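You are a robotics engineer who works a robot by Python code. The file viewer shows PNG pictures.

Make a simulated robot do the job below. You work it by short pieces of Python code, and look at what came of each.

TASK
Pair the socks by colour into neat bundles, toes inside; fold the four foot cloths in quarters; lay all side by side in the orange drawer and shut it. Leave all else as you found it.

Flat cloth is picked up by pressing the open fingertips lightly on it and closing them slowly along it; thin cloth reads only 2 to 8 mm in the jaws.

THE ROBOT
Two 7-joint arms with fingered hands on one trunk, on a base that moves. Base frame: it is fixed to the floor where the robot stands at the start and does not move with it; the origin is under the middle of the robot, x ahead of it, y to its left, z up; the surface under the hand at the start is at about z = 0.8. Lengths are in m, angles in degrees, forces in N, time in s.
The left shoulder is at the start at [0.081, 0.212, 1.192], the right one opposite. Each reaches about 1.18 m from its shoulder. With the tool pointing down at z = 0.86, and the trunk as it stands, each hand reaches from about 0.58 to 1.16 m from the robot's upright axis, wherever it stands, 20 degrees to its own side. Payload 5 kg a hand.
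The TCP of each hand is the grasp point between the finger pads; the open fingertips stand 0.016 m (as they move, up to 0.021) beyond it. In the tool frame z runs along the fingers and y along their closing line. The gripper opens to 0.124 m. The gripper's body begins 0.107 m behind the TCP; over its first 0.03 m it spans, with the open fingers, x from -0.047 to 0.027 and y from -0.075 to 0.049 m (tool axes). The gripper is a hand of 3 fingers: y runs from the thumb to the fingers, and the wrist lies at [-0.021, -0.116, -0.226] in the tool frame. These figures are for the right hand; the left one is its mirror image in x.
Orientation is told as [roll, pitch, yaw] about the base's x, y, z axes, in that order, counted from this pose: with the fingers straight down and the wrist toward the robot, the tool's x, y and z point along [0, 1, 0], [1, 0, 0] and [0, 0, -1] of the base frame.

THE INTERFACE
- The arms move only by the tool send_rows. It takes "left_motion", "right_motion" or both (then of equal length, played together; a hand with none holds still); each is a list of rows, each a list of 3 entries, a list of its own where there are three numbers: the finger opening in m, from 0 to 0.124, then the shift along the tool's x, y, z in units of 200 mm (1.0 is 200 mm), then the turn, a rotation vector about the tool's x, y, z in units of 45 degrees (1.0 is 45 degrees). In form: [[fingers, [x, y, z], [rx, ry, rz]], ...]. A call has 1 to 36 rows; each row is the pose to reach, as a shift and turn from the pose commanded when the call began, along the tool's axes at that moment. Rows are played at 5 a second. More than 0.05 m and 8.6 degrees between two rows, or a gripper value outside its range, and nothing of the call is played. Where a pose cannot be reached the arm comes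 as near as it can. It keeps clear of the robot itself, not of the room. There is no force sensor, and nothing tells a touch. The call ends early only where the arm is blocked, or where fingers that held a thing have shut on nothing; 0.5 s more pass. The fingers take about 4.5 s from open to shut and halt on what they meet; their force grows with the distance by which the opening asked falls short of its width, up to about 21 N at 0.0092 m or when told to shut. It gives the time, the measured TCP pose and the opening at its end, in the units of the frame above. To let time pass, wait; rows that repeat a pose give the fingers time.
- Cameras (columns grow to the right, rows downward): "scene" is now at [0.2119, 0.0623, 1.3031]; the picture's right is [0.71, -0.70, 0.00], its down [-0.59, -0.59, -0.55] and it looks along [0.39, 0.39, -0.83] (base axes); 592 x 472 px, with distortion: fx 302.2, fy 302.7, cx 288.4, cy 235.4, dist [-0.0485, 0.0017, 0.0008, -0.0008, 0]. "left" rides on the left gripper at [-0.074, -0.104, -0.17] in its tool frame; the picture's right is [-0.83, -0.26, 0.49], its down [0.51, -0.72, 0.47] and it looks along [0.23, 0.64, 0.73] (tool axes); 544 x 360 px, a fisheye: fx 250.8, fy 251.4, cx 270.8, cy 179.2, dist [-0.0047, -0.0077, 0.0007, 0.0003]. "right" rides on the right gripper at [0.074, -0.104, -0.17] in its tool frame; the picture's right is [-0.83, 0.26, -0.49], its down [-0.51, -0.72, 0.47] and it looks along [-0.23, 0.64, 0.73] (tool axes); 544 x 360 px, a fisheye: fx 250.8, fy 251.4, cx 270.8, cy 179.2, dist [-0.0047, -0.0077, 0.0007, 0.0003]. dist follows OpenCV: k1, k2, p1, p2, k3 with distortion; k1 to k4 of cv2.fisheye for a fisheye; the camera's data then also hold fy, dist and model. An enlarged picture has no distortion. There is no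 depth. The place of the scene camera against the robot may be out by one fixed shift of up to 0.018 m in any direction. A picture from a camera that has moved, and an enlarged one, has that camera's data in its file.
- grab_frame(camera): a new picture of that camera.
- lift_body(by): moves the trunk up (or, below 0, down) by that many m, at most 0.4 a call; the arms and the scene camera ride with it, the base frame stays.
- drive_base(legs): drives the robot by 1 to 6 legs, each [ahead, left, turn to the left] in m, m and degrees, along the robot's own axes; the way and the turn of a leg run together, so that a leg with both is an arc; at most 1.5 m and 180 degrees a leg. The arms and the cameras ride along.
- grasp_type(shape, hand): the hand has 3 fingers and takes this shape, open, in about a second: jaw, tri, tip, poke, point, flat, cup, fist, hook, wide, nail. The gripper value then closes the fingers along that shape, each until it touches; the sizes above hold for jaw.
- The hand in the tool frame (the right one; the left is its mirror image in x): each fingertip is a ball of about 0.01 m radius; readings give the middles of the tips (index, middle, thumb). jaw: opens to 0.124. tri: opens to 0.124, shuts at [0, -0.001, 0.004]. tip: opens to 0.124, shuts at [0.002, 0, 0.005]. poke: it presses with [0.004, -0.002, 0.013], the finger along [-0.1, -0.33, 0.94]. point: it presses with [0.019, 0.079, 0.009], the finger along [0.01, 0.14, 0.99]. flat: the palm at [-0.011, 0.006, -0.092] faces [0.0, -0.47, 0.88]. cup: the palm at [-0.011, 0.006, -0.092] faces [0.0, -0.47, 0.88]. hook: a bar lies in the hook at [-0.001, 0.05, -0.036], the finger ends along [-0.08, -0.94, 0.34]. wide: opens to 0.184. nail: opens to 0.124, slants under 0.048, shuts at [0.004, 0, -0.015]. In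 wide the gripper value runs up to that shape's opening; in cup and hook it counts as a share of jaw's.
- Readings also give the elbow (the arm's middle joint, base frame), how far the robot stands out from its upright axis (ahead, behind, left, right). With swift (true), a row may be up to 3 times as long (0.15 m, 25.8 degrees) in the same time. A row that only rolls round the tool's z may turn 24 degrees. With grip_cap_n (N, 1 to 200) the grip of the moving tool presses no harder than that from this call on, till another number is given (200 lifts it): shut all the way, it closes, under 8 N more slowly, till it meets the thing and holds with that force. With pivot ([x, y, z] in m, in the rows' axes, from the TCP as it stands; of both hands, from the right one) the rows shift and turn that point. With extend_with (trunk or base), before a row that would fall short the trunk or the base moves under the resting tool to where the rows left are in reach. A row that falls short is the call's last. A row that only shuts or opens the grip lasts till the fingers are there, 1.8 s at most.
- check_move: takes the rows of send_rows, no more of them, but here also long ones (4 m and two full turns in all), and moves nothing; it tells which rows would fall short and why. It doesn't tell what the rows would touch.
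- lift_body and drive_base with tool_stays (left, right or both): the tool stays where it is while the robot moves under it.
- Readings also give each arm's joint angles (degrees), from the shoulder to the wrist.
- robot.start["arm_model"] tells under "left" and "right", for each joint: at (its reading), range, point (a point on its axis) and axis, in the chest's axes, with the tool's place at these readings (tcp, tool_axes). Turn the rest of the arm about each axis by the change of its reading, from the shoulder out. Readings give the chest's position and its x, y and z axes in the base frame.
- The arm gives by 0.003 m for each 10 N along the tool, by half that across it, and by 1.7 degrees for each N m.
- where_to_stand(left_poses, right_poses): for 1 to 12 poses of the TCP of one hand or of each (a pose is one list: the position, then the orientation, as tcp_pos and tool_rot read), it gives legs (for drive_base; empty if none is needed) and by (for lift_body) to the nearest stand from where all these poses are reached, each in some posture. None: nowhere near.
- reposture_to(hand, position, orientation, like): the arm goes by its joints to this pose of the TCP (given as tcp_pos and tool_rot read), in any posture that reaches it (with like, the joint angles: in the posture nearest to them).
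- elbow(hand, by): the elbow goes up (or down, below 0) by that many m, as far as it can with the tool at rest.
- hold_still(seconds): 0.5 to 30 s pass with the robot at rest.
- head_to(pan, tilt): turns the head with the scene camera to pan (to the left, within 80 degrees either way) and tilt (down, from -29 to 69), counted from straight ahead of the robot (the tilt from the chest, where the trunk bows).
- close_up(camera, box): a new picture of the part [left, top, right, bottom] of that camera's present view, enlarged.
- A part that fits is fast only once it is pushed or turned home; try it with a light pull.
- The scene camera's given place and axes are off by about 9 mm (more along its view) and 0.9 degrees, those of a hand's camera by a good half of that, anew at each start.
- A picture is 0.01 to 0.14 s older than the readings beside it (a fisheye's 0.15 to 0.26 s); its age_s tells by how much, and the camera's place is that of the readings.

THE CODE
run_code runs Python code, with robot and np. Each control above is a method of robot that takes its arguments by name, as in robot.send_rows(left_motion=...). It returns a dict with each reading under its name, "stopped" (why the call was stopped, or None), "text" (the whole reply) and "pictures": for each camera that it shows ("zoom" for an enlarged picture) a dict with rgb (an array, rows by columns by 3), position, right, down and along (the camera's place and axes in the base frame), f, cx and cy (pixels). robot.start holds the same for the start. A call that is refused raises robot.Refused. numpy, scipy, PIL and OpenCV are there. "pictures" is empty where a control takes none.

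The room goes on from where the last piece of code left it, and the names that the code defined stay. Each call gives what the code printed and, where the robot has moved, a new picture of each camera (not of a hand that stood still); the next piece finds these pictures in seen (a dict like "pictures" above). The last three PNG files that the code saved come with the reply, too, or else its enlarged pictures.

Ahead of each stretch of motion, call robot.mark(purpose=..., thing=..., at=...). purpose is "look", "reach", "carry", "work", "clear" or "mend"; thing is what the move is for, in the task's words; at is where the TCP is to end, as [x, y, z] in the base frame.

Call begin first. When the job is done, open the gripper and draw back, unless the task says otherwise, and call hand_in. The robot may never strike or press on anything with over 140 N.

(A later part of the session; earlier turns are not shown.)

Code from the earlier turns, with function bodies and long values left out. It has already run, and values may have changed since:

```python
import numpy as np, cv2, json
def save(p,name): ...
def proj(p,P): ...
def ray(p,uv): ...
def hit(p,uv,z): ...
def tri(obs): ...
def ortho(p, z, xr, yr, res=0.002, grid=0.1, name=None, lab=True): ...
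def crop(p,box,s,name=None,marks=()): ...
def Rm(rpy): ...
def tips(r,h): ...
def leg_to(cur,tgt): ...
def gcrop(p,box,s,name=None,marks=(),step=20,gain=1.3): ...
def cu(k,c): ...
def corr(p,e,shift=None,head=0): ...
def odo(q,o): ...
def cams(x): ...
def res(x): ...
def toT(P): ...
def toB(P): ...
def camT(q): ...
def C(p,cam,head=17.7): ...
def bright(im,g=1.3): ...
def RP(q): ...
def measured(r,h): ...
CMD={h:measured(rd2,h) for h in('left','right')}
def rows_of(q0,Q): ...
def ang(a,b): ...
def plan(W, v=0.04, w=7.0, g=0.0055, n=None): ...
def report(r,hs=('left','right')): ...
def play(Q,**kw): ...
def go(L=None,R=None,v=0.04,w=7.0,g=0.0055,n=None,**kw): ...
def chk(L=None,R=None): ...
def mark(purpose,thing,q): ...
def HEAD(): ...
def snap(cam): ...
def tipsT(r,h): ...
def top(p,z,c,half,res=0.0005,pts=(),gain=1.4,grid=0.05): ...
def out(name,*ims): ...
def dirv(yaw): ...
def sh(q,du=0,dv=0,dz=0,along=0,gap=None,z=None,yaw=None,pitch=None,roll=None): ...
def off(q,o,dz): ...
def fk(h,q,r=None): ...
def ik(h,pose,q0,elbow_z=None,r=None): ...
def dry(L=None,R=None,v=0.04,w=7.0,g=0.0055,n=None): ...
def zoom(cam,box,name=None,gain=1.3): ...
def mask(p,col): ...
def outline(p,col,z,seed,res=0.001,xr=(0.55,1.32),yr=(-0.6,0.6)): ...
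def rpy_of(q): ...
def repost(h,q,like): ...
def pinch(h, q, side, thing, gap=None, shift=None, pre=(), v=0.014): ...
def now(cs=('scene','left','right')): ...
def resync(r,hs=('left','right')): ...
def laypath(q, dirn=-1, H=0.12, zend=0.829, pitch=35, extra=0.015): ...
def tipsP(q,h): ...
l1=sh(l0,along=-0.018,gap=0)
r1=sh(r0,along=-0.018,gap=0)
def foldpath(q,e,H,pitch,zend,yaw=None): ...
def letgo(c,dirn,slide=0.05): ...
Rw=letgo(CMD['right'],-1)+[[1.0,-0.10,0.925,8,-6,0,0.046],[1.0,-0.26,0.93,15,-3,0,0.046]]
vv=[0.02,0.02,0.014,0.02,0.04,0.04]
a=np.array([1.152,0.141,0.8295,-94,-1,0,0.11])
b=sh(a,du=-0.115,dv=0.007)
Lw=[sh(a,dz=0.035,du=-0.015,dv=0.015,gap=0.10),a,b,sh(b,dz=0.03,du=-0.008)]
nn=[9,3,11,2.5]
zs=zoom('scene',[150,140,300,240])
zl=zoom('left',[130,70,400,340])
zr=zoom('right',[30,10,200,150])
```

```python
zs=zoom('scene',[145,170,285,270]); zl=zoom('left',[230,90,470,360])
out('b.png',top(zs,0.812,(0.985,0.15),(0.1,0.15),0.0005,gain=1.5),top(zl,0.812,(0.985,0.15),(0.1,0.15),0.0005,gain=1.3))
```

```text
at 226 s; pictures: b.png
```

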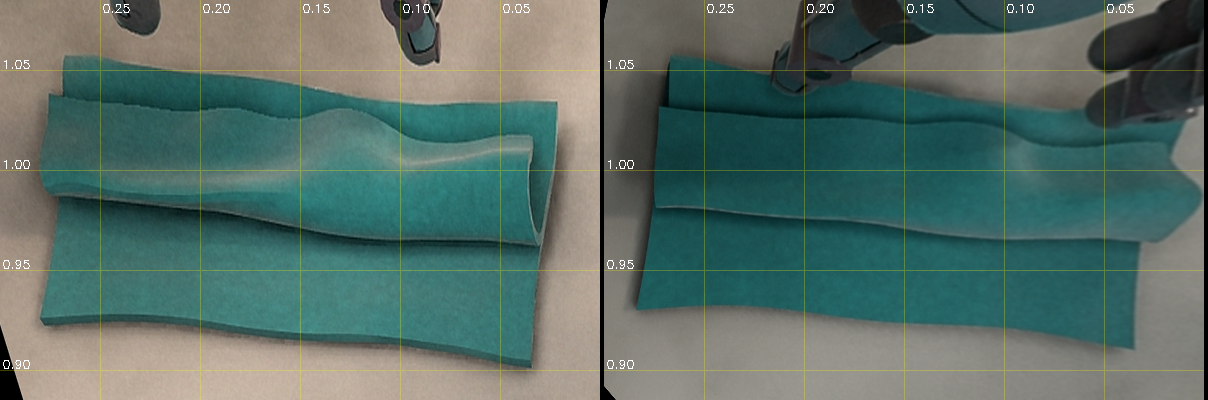

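```python
l0=np.array([1.005,0.247,0.8243,-8,-2.5,0,0.05]); r0=np.array([0.988,0.058,0.8247,0,-2.5,0,0.05])
l1=sh(l0,gap=0); r1=sh(r0,gap=0)
Lw=[[1.02,0.20,0.875,-50,-2,0,0.08],sh(l0,dz=0.03,gap=0.056),sh(l0,dz=0.01),l0,l1,l1]
Rw=[[0.995,-0.10,0.90,8,-2.5,0,0.048],sh(r0,dz=0.035,dv=-0.01),sh(r0,dz=0.01),r0,r1,r1]
nn=[6,6,2,2,11,2]
mark('mend','teal foot cloth',l1)
if dry(Lw,Rw,n=nn): r=go(Lw,Rw,n=nn)
zs=zoom('scene',[145,160,285,270]); zl=zoom('left',[230,70,500,330]); zr=zoom('right',[50,70,320,330])
out('a.png',bright(zs['rgb'],1.5),bright(zl['rgb'],1.3),bright(zr['rgb'],1.3))
```

```text
32 rows: every row is in reach
left t=233.2 pos [1.0063 0.2455 0.8264] ypr [-8.1 -2.5  0.1] gap 0.0125 err mm [ 1.3 -1.5  2.1] tip bottoms [0.812  0.813  0.8156]
right t=233.2 pos [0.9886 0.0568 0.825 ] ypr [ 0.1 -2.5  0.2] gap 0.0070 err mm [ 0.6 -1.2  0.3] tip bottoms [0.8103 0.8121 0.8127]
at 233 s; pictures: scene, right, left, a.png
```

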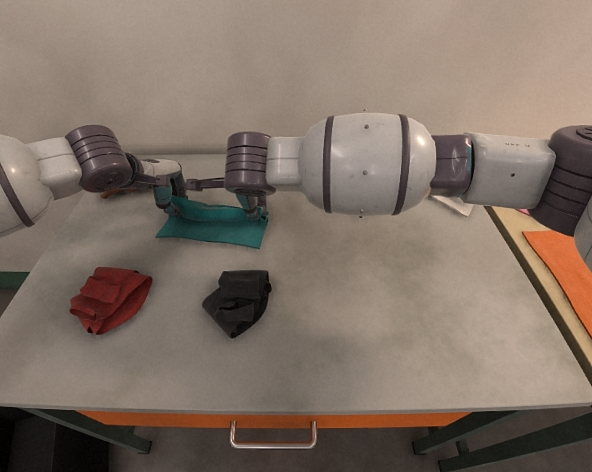

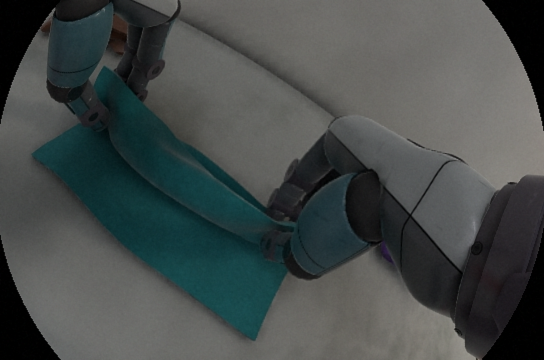

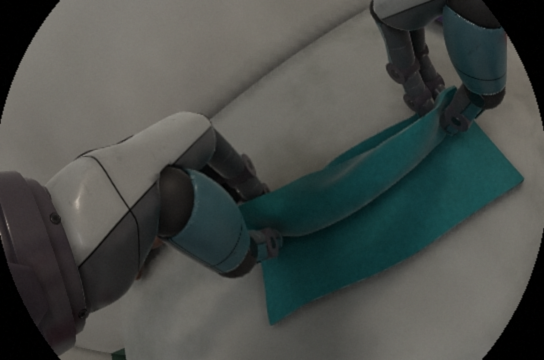

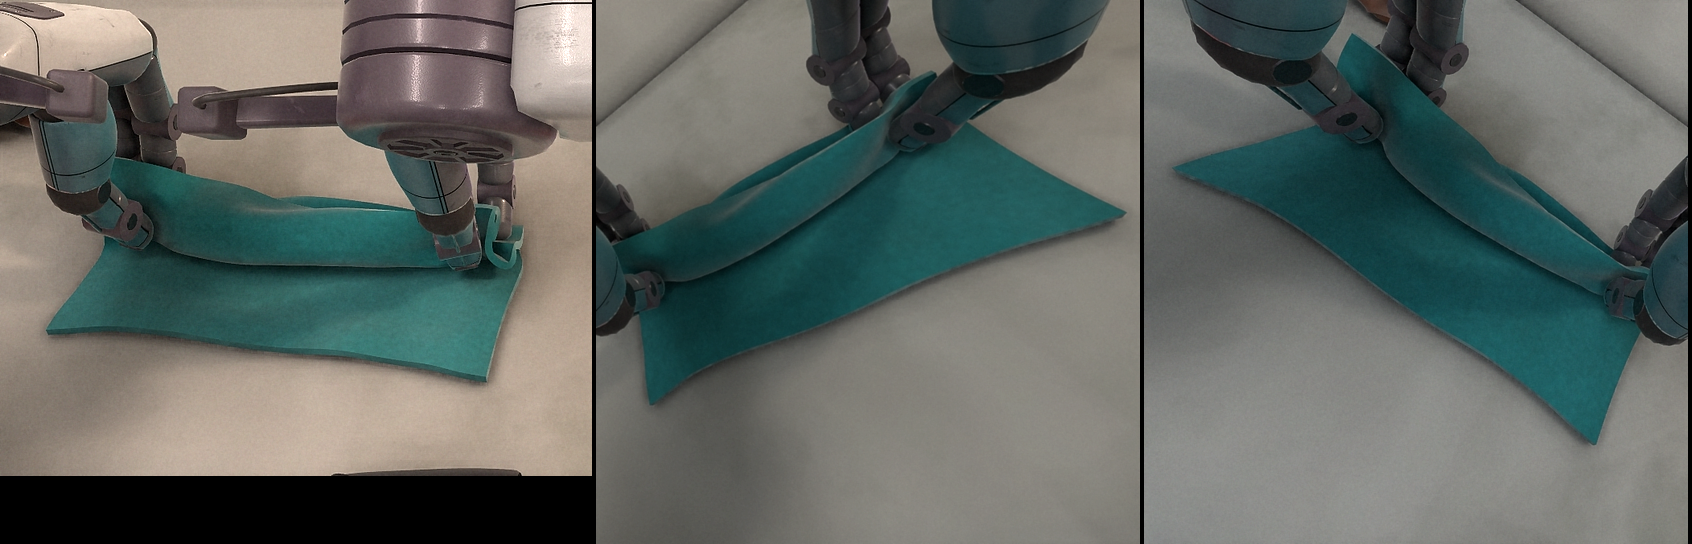

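```python
l2=sh(l1,du=0.01,z=0.875); r2=sh(r1,du=0.01,z=0.875)
mark('mend','teal foot cloth',l2)
r=go(L=[l2],R=[r2],v=0.014,grip_cap_n=12)
zs=zoom('scene',[145,140,295,260]); zl=zoom('left',[230,70,500,330]); zr=zoom('right',[50,50,320,330])
out('a.png',bright(zs['rgb'],1.5),bright(zl['rgb'],1.3),bright(zr['rgb'],1.3))
```

```text
left t=235.3 pos [1.0159 0.2461 0.8745] ypr [-8.1 -2.4  0.1] gap 0.0101 err mm [ 0.9 -0.9 -0.5] tip bottoms [0.8597 0.8616 0.8628]
right t=235.3 pos [0.9989 0.0576 0.8751] ypr [ 0.1 -2.4  0.2] gap 0.0036 err mm [ 0.9 -0.4  0.1] tip bottoms [0.8606 0.8603 0.8622]
at 235 s; pictures: scene, right, left, a.png
```

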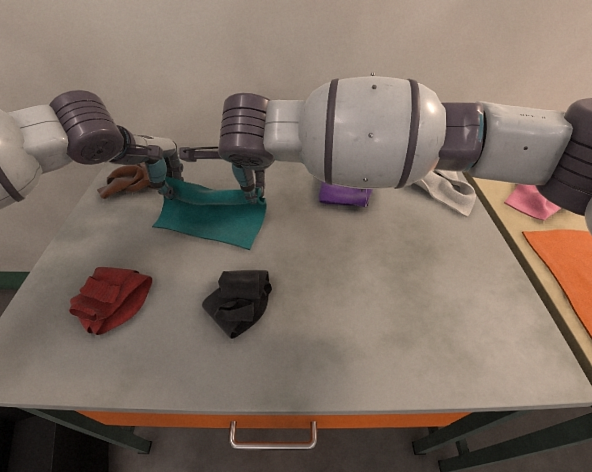

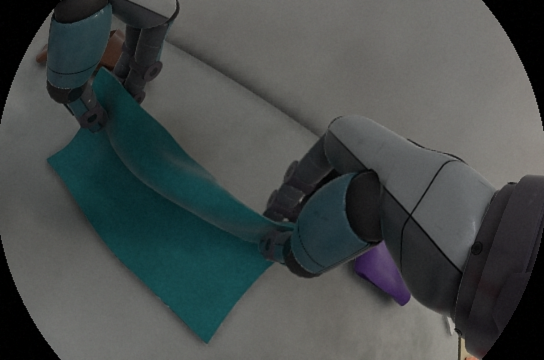

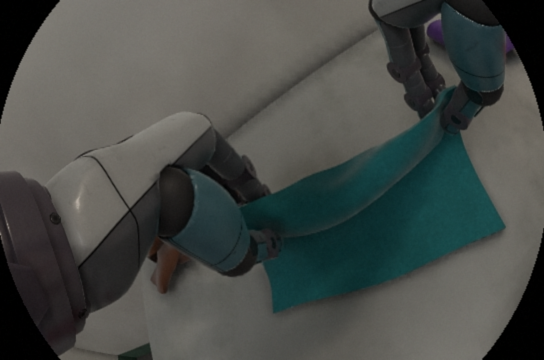

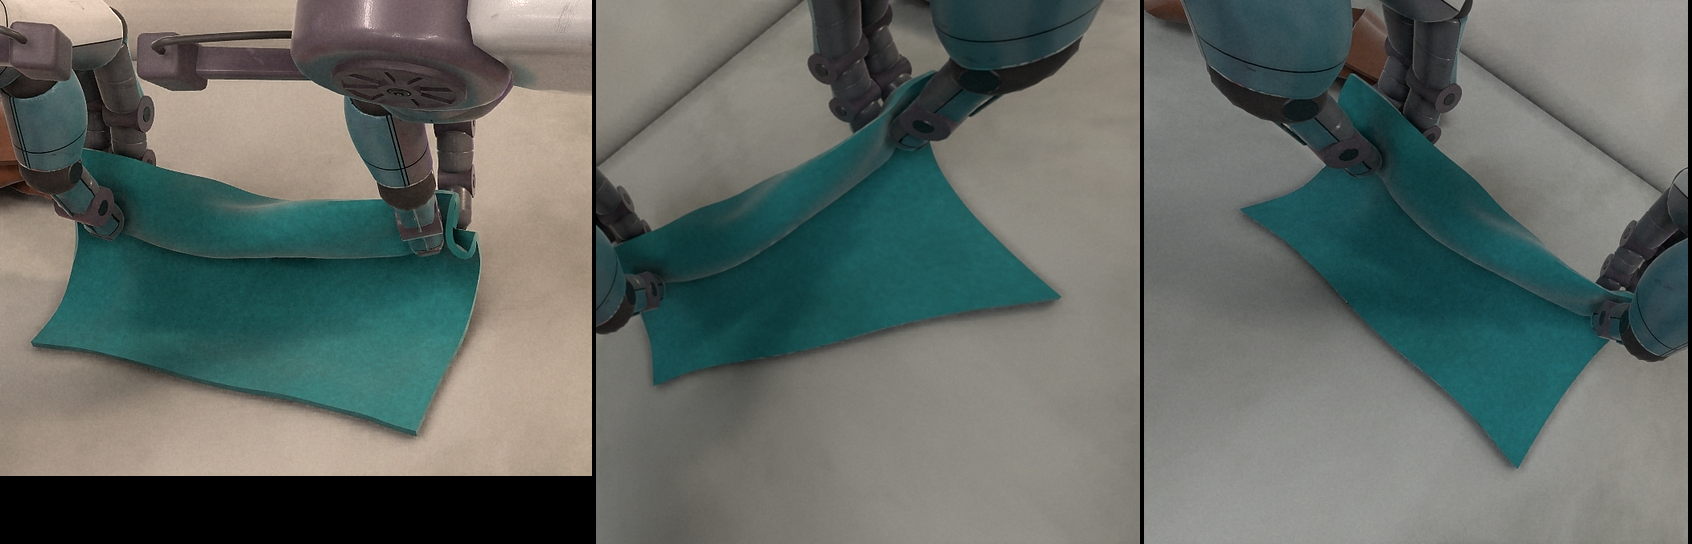

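```python
Lw=[sh(l2,du=0.03,z=0.855,pitch=-18),sh(l2,du=0.058,z=0.838,pitch=-36),sh(l2,du=0.052,z=0.831,pitch=-45)]
Rw=[sh(r2,du=0.035,z=0.855,pitch=-18),sh(r2,du=0.07,z=0.838,pitch=-36),sh(r2,du=0.064,z=0.831,pitch=-45)]
mark('work','teal foot cloth',Lw[-1])
if dry(Lw,Rw,v=0.015,w=6): r=go(Lw,Rw,v=0.015,w=6)
zs=zoom('scene',[145,140,295,260]); zl=zoom('left',[230,70,500,330]); zr=zoom('right',[50,50,320,330])
out('a.png',bright(zs['rgb'],1.5),bright(zl['rgb'],1.3),bright(zr['rgb'],1.3))
```

```text
8 rows: every row is in reach
left t=237.5 pos [1.0681 0.2459 0.8311] ypr [ -8.3 -44.8   0.1] gap 0.0103 err mm [ 1.1 -1.1  0.1] tip bottoms [0.8274 0.8293 0.8125]
right t=237.5 pos [1.0629 0.0576 0.8311] ypr [  0.2 -45.2   0. ] gap 0.0036 err mm [ 0.9 -0.4  0.1] tip bottoms [0.8264 0.8245 0.8143]
at 238 s; pictures: scene, right, left, a.png
```

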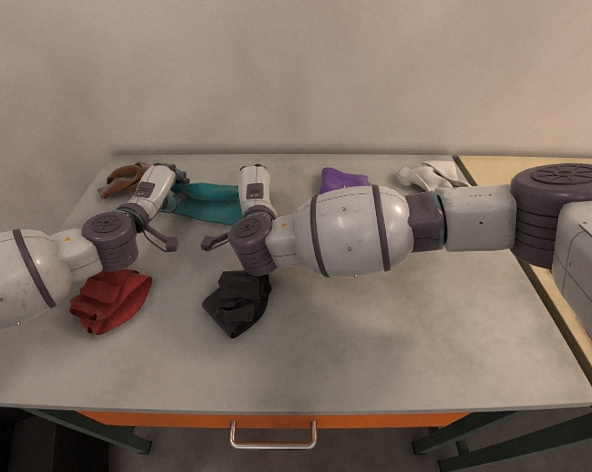

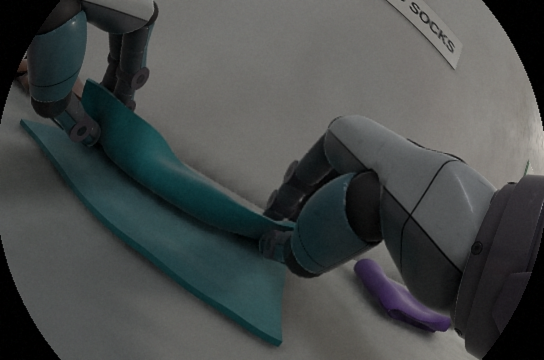

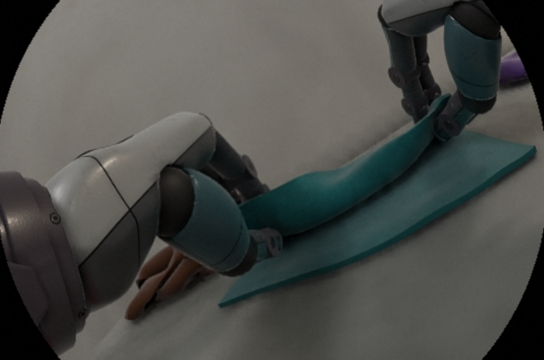

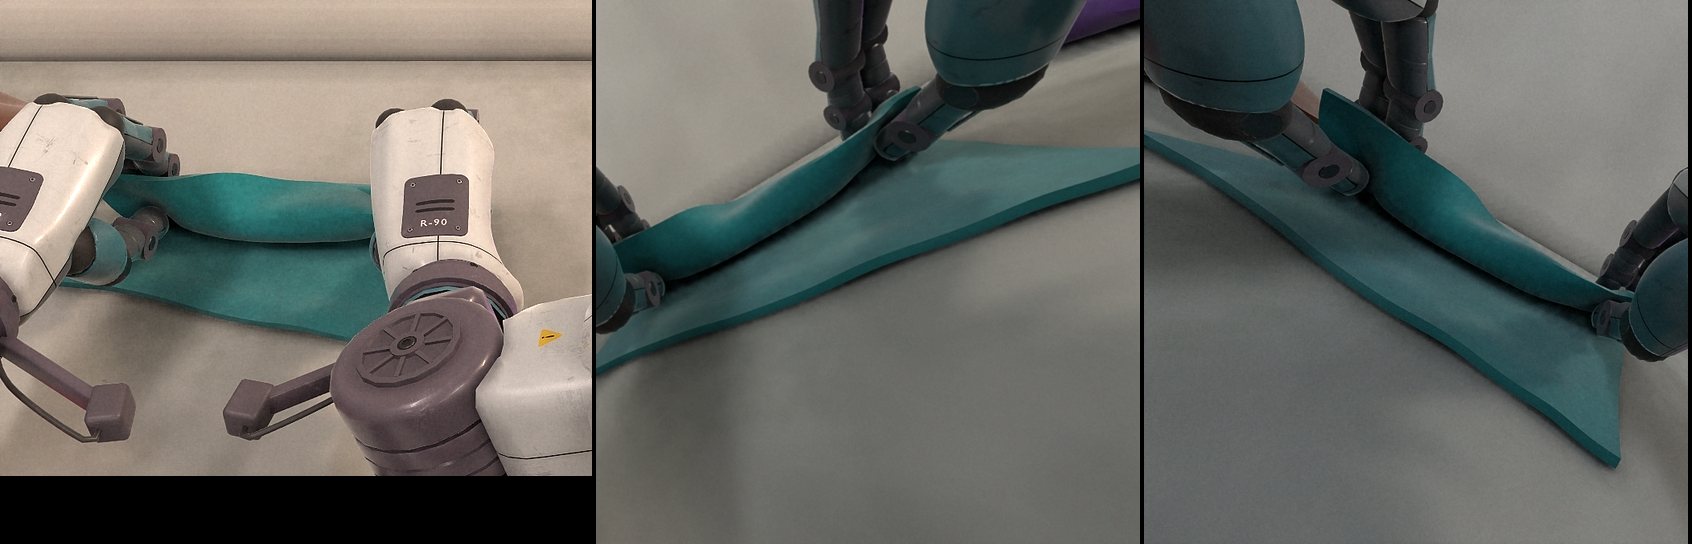

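```python
def brushoff(c,dirn,slide=0.06,z=0.834,gap=0.022):
    s=np.sign(c[4])
    a=sh(c,along=dirn*0.004,gap=gap,z=z,pitch=s*38); d=sh(a,along=dirn*slide,pitch=s*24,z=z)
    return [a,d,sh(d,dz=0.045,along=dirn*0.008,pitch=s*14,gap=0.032)]
Lw=brushoff(CMD['left'],-1)+[[1.0,0.29,0.91,-40,-6,0,0.046]]
Rw=brushoff(CMD['right'],-1)+[[0.99,-0.08,0.92,15,-6,0,0.046]]
vv=[0.02,0.011,0.02,0.035]
mark('clear','teal foot cloth',Lw[-1])
if dry(Lw,Rw,v=vv): r=go(Lw,Rw,v=vv,grip_cap_n=200)
zs=zoom('scene',[140,150,300,260]); zl=zoom('left',[230,70,470,330]); zr=zoom('right',[40,30,290,260])
out('a.png',bright(zs['rgb'],1.5),bright(zl['rgb'],1.3),bright(zr['rgb'],1.3))
out('b.png',top(zs,0.807,(1.05,0.15),(0.11,0.15),0.0005,gain=1.5),top(zr,0.807,(1.05,0.15),(0.11,0.15),0.0005,gain=1.3))
```

```text
22 rows: every row is in reach
left t=243.0 pos [1.0007 0.2891 0.9097] ypr [-40.   -6.1   0.2] gap 0.0458 err mm [ 0.7 -0.9 -0.3] tip bottoms [0.8987 0.898  0.8927]
right t=243.0 pos [ 0.991  -0.0814  0.9201] ypr [15.2 -6.1 -0.1] gap 0.0458 err mm [ 1.  -1.4  0.1] tip bottoms [0.909  0.9092 0.9026]
at 243 s; pictures: scene, right, left, a.png, b.png
```

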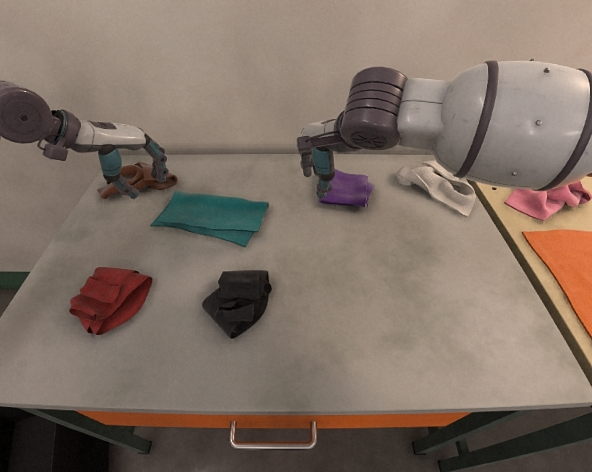

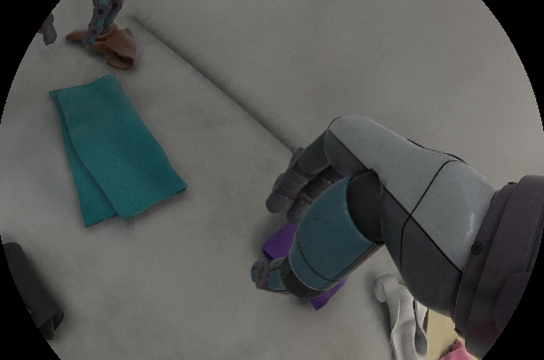

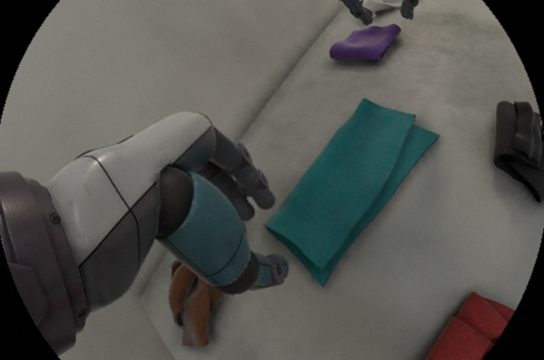

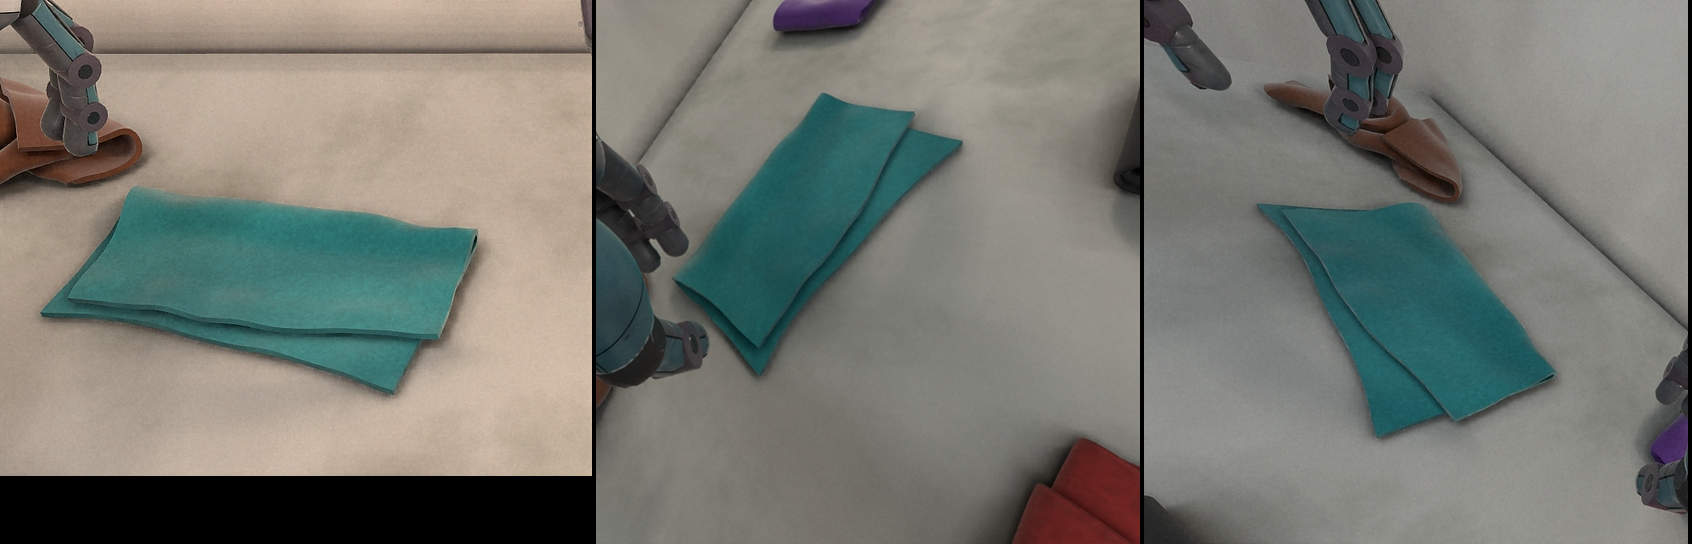

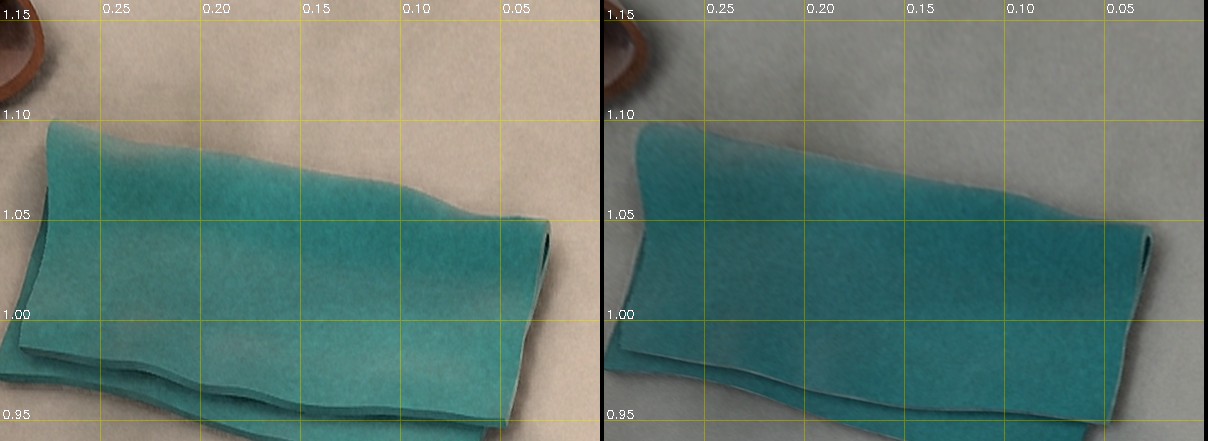

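```python
zw=zoom('scene',[390,145,490,225]); zb=zoom('scene',[90,145,190,215]); zwr=zoom('right',[350,250,470,360]); zbl=zoom('left',[140,240,260,360]); zbr=zoom('right',[50,10,150,90])
out('a.png',bright(zw['rgb'],1.2),bright(zwr['rgb'],1.2))
out('b.png',bright(zb['rgb'],1.6),bright(zbl['rgb'],1.5),bright(zbr['rgb'],1.5))
out('c.png',top(zw,0.805,(1.13,-0.42),(0.15,0.13),0.0005,gain=1.2),top(zb,0.805,(1.15,0.40),(0.13,0.14),0.0005,gain=1.5))
```

```text
at 243 s; pictures: a.png, b.png, c.png
```

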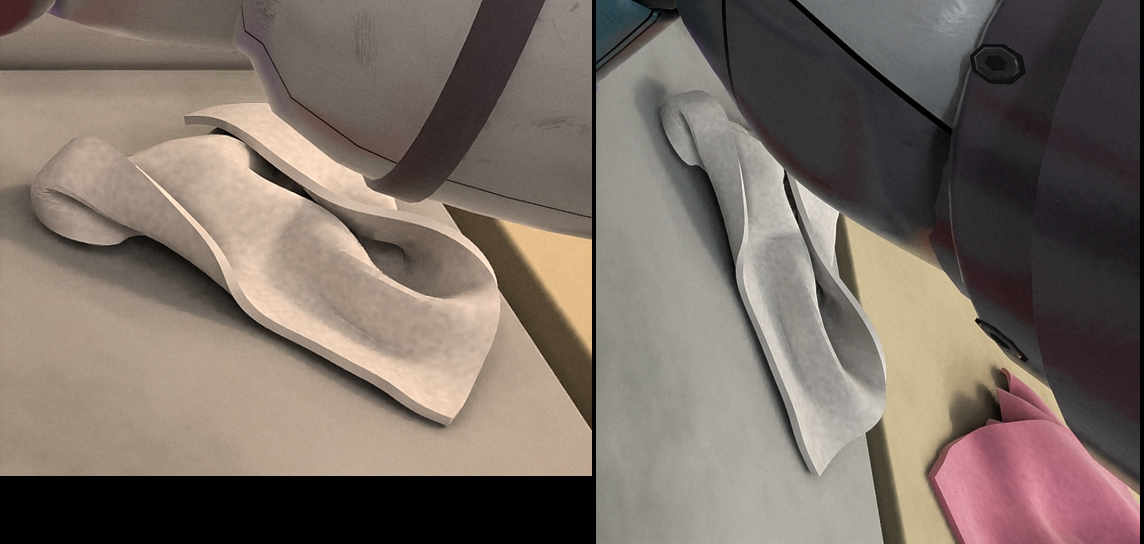

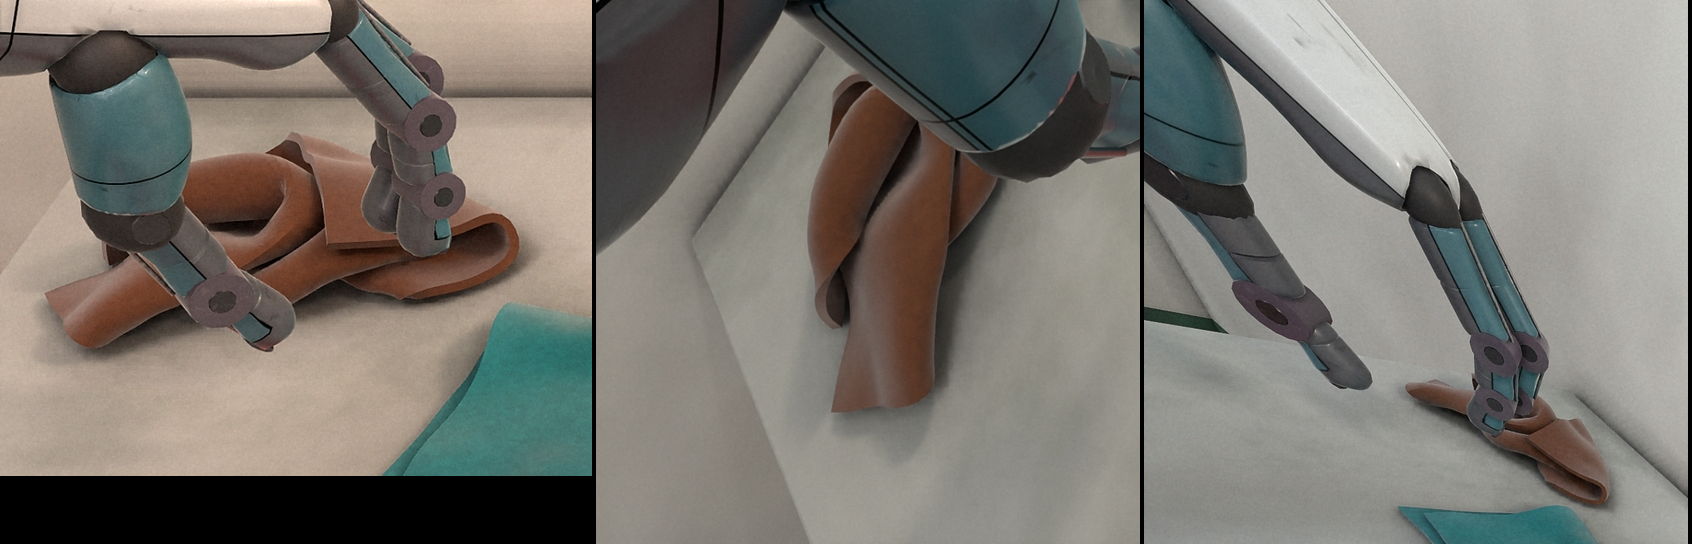

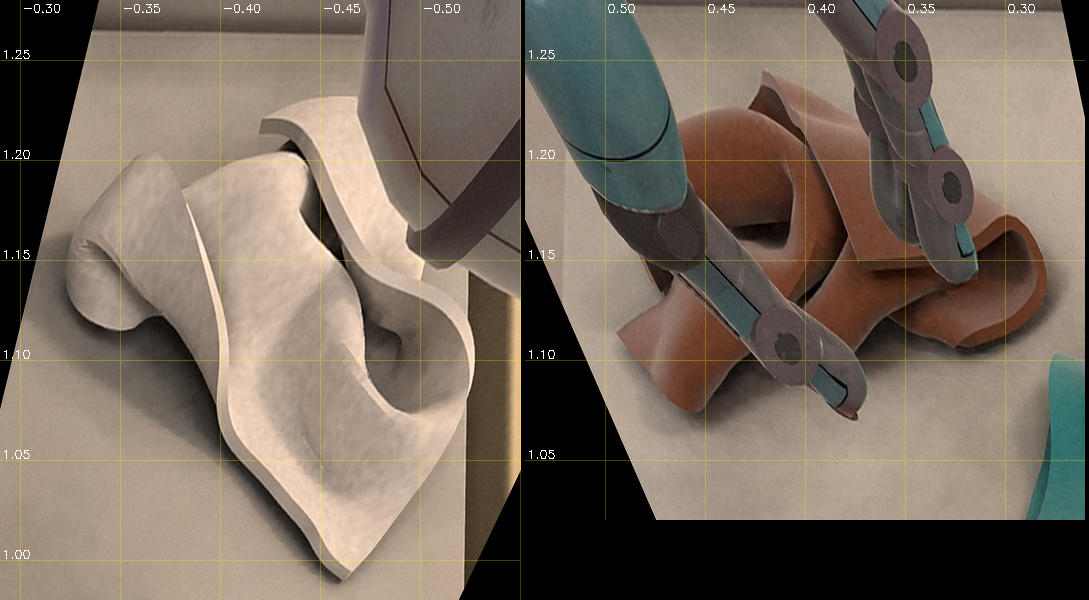

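```python
print(tri([(zw,(450,419)),(zwr,(222,472))]))
q=np.array([1.040,-0.458,0.8215,4,0,0,0.048])
Rw=[[1.0,-0.25,0.925,10,-3,0,0.048],sh(q,dz=0.075,dv=0.02,du=-0.01),sh(q,dz=0.045)]
mark('reach','white foot cloth',q)
if dry(R=Rw,v=0.04): r=go(R=Rw,v=[0.045,0.04,0.025])
zr=zoom('right',[150,90,350,330]); tp=tipsP(q,'right')
out('a.png',bright(zr['rgb'],1.1),top(zr,0.806,(1.07,-0.45),0.11,0.0004,gain=1.1,pts=tp))
```

```text
(array([ 1.0025, -0.4718,  0.7986]), [array([ 2. , -3.6]), array([-2.8,  0.7])])
11 rows: every row is in reach
right t=245.8 pos [ 1.0402 -0.4597  0.867 ] ypr [4.3 0.  0.1] gap 0.0473 err mm [ 0.2 -1.7  0.5] tip bottoms [0.8519 0.8522 0.8533]
at 246 s; pictures: scene, right, a.png
```

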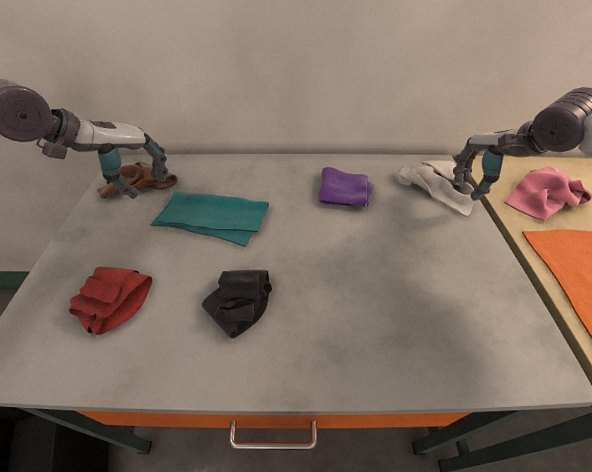

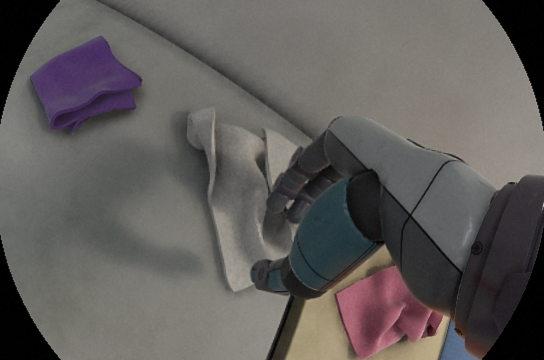

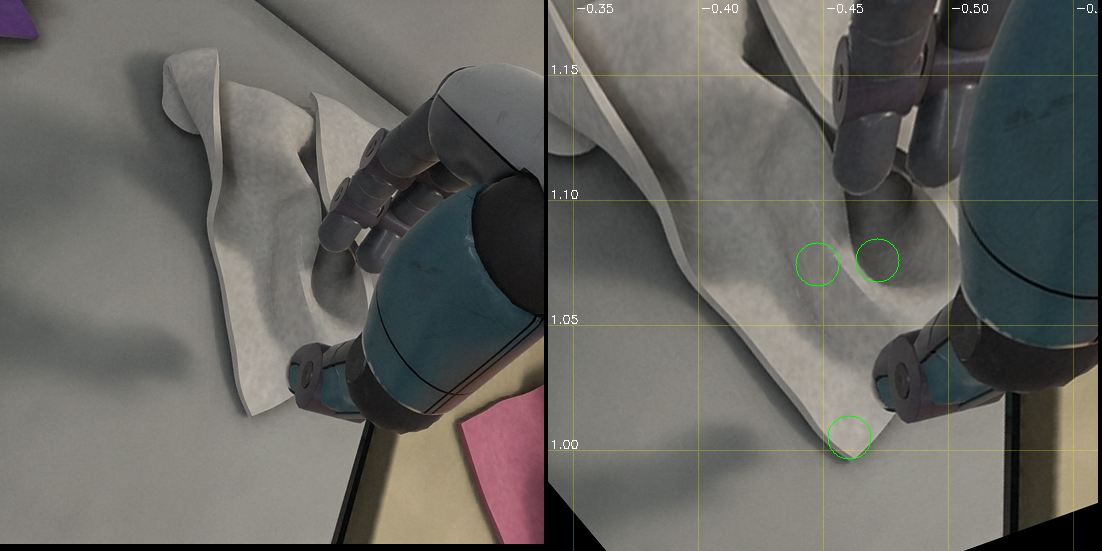

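```python
q=np.array([1.039,-0.457,0.8222,8,-1,0,0.046]); q1=sh(q,along=0.006,gap=0)
mark('reach','white foot cloth',q1)
r=go(R=[sh(q,dz=0.012),q,q1,q1],n=[2,2,10,2])
zr=zoom('right',[190,130,370,330],'a.png',1.1)
```

```text
right t=250.4 pos [ 1.0454 -0.4574  0.8227] ypr [ 8.  -1.2 -0.2] gap 0.0048 err mm [ 0.5 -1.2  0.5] tip bottoms [0.8094 0.8099 0.8123]
at 250 s; pictures: scene, right, a.png
```

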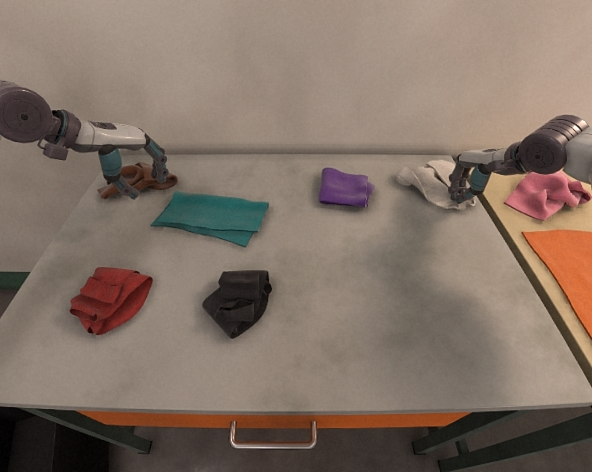

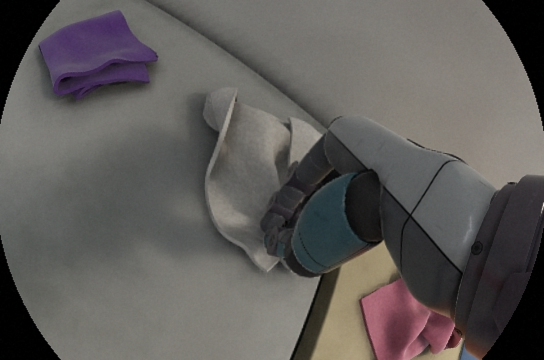

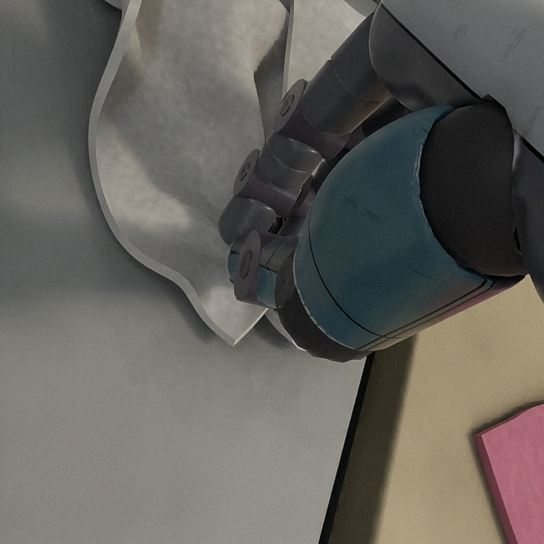

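```python
mark('work','white foot cloth',sh(q1,dz=0.05))
try: r=go(R=[sh(q1,dz=0.05,du=0.01,dv=0.005)],v=0.012,grip_cap_n=12)
except RuntimeError: pass
zr=zoom('right',[190,110,390,330]); zw=zoom('scene',[390,140,500,230]); out('a.png',bright(zr['rgb'],1.1),zw['rgb'])
```

```text
right t=252.6 pos [ 1.0555 -0.4517  0.8712] ypr [ 8.  -1.1 -0.2] gap 0.0010 err mm [ 0.6 -0.5 -1. ] tip bottoms [0.8568 0.8584 0.8588]
at 253 s; pictures: scene, right, a.png
```

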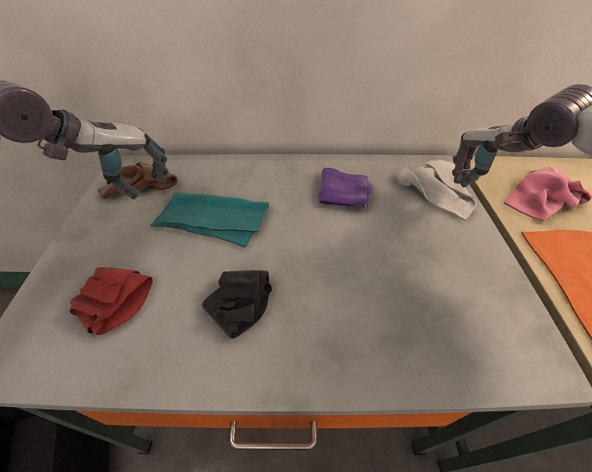

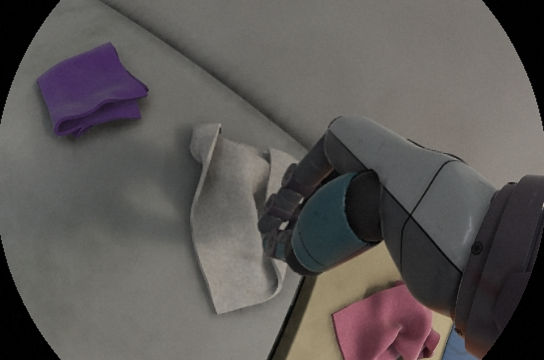

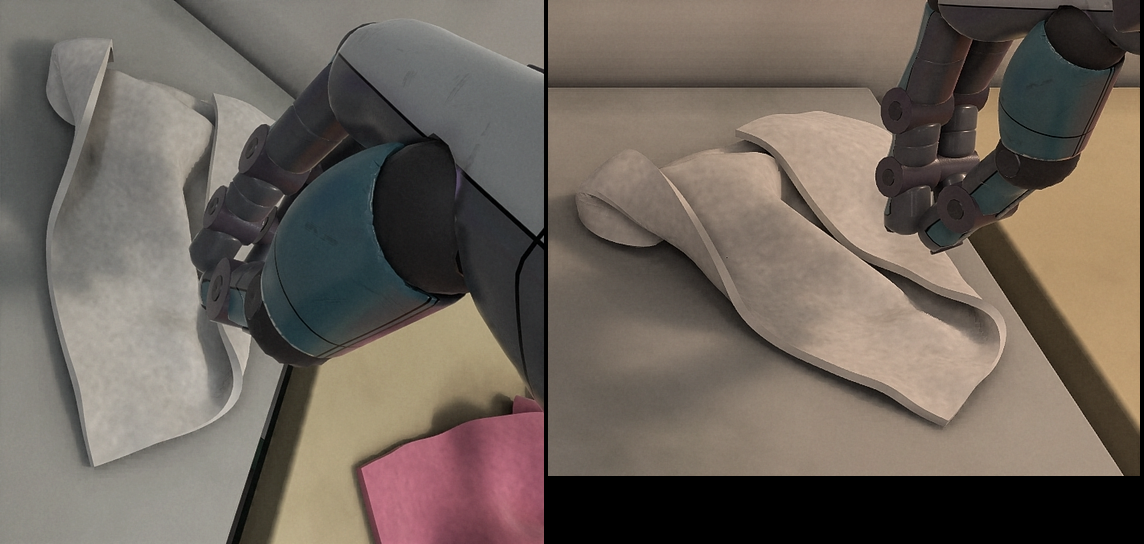

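```python
print(tri([(zw,(400,419)),(zr,(92,463))]))
q=np.array([1.032,-0.452,0.819,12,0,0,0.054]); tp=tipsP(q,'right')
out('a.png',top(zr,0.806,(1.07,-0.45),0.11,0.0004,gain=1.1,pts=tp),top(zw,0.806,(1.07,-0.45),0.11,0.0004,gain=1.1,pts=tp))
```

```text
(array([ 0.9858, -0.4557,  0.8037]), [array([-5.4, -1.6]), array([2.2, 5.8])])
at 253 s; pictures: a.png
```

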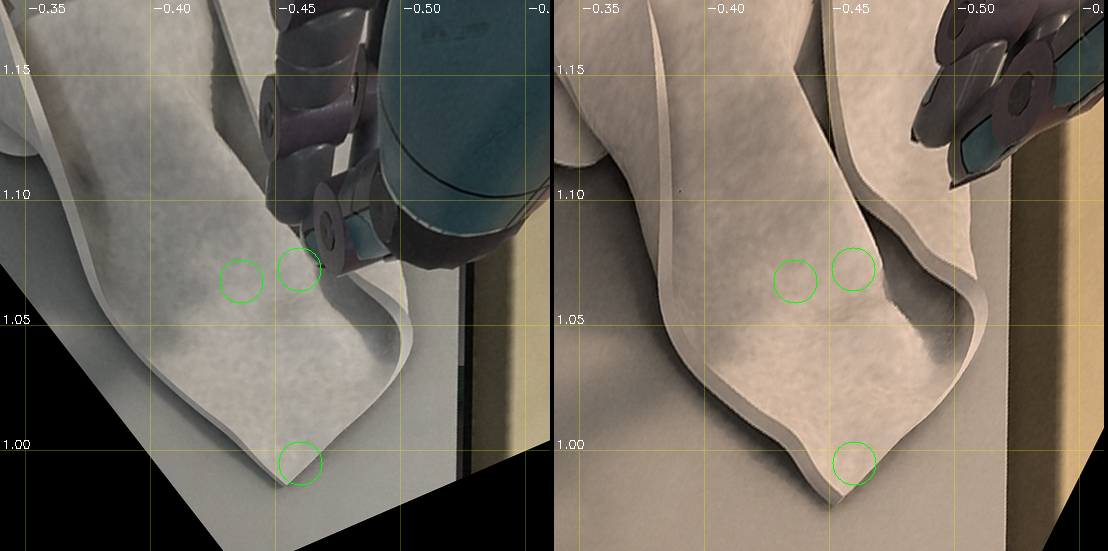

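```python
q=np.array([1.031,-0.443,0.8188,14,0,0,0.05]); q1=sh(q,along=0.004,gap=0)
mark('mend','white foot cloth',q1)
r=go(R=[sh(q,dz=0.022),q],n=[9,3],grip_cap_n=200)
r=go(R=[q1,q1],n=[11,2])
zr=zoom('right',[190,130,370,330],'a.png',1.1)
```

```text
right t=255.5 pos [ 1.032  -0.4427  0.8208] ypr [13.8 -0.2 -0.2] gap 0.0492 err mm [1.  0.3 2. ] tip bottoms [0.8056 0.8055 0.8063]
right t=258.5 pos [ 1.0358 -0.4419  0.8201] ypr [13.8 -0.1 -0.2] gap 0.0127 err mm [0.9 0.1 1.3] tip bottoms [0.8053 0.8074 0.8088]
at 259 s; pictures: scene, right, a.png
```

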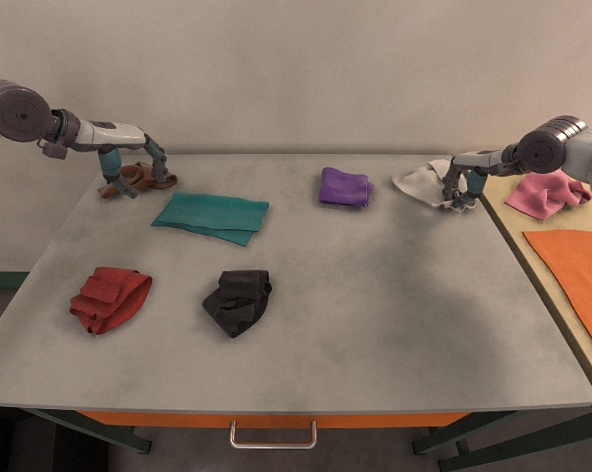

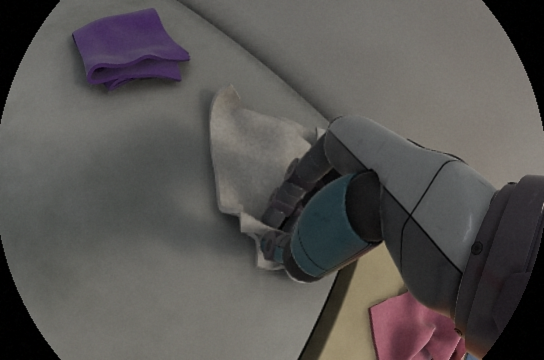

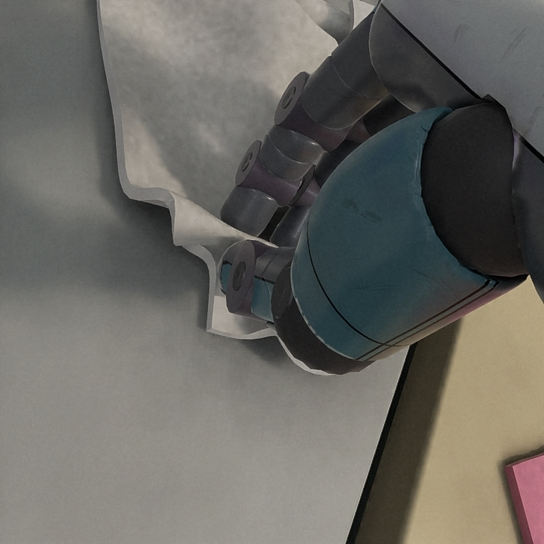

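```python
Rw=[sh(q1,dz=0.05,du=0.012,dv=0.006),[1.08,-0.42,1.02,10,0,0,0],[1.05,-0.39,1.16,5,0,0,0],[0.95,-0.30,1.17,0,0,0,0]]
vv=[0.016,0.03,0.035,0.025]
mark('work','white foot cloth',Rw[-1])
if dry(R=Rw,v=vv): r=go(R=Rw,v=vv,grip_cap_n=12)
print(r['right_joint angles'])
zs=zoom('scene',[330,0,592,300]); zl=zoom('left',[290,0,470,130]); zr=zoom('right',[130,150,400,360])
out('a.png',zs['rgb'],zl['rgb'],zr['rgb'])
```

```text
18 rows: every row is in reach
right t=262.7 pos [ 0.9506 -0.3004  1.1691] ypr [ 0.1 -0.1  0. ] gap 0.0077 err mm [ 0.6 -0.4 -0.9] tip bottoms [1.1546 1.1551 1.1579]
[138.4, 64.0, -86.0, 112.8, 77.1, -80.9, 49.3]
at 263 s; pictures: scene, right, a.png
```

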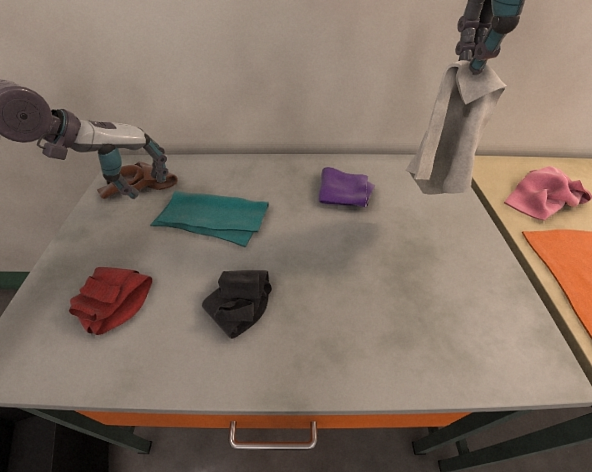

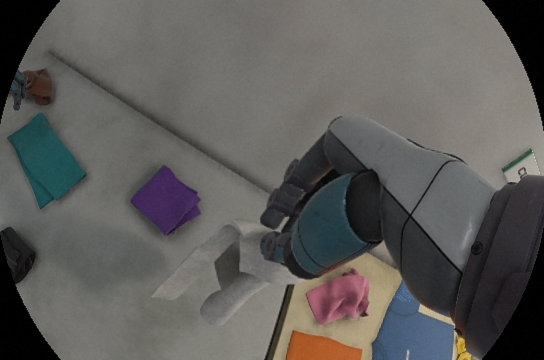

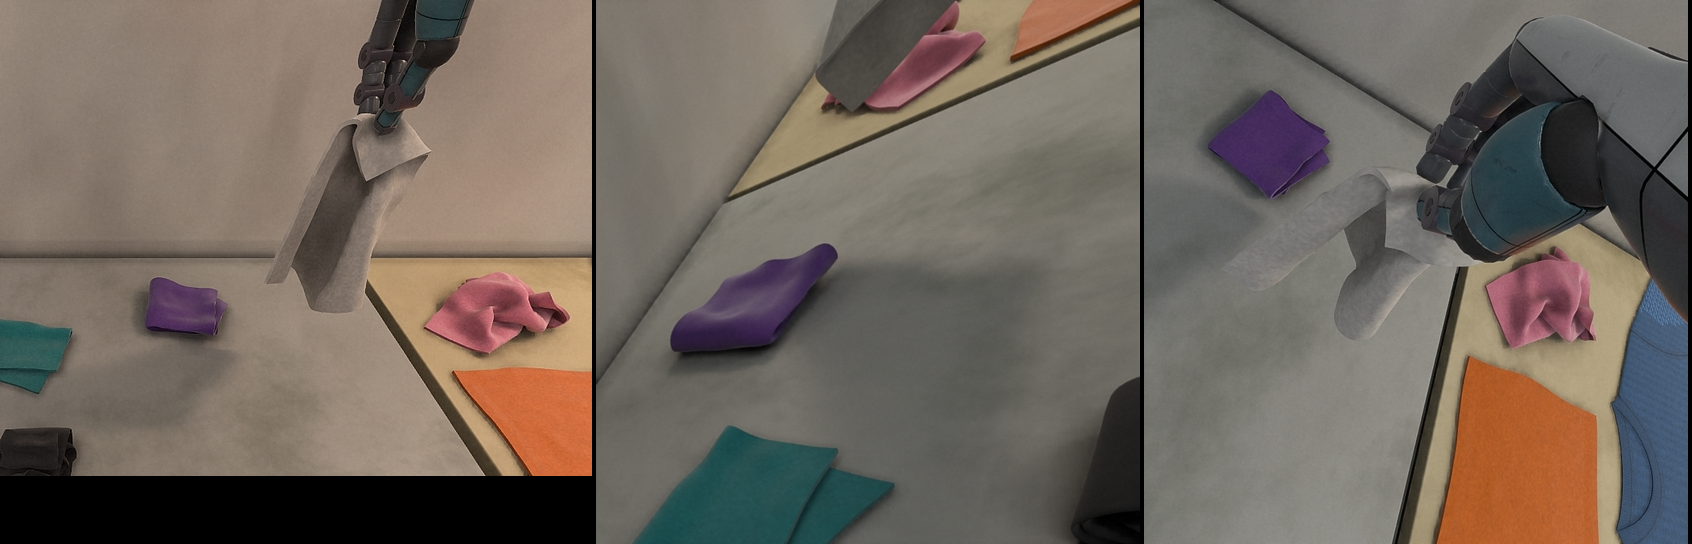

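```python
zs=zoom('scene',[385,50,525,210]); zr=zoom('right',[140,200,300,345])
out('a.png',bright(zs['rgb'],1.3),bright(zr['rgb'],1.3))
```

```text
at 267 s; pictures: a.png
```

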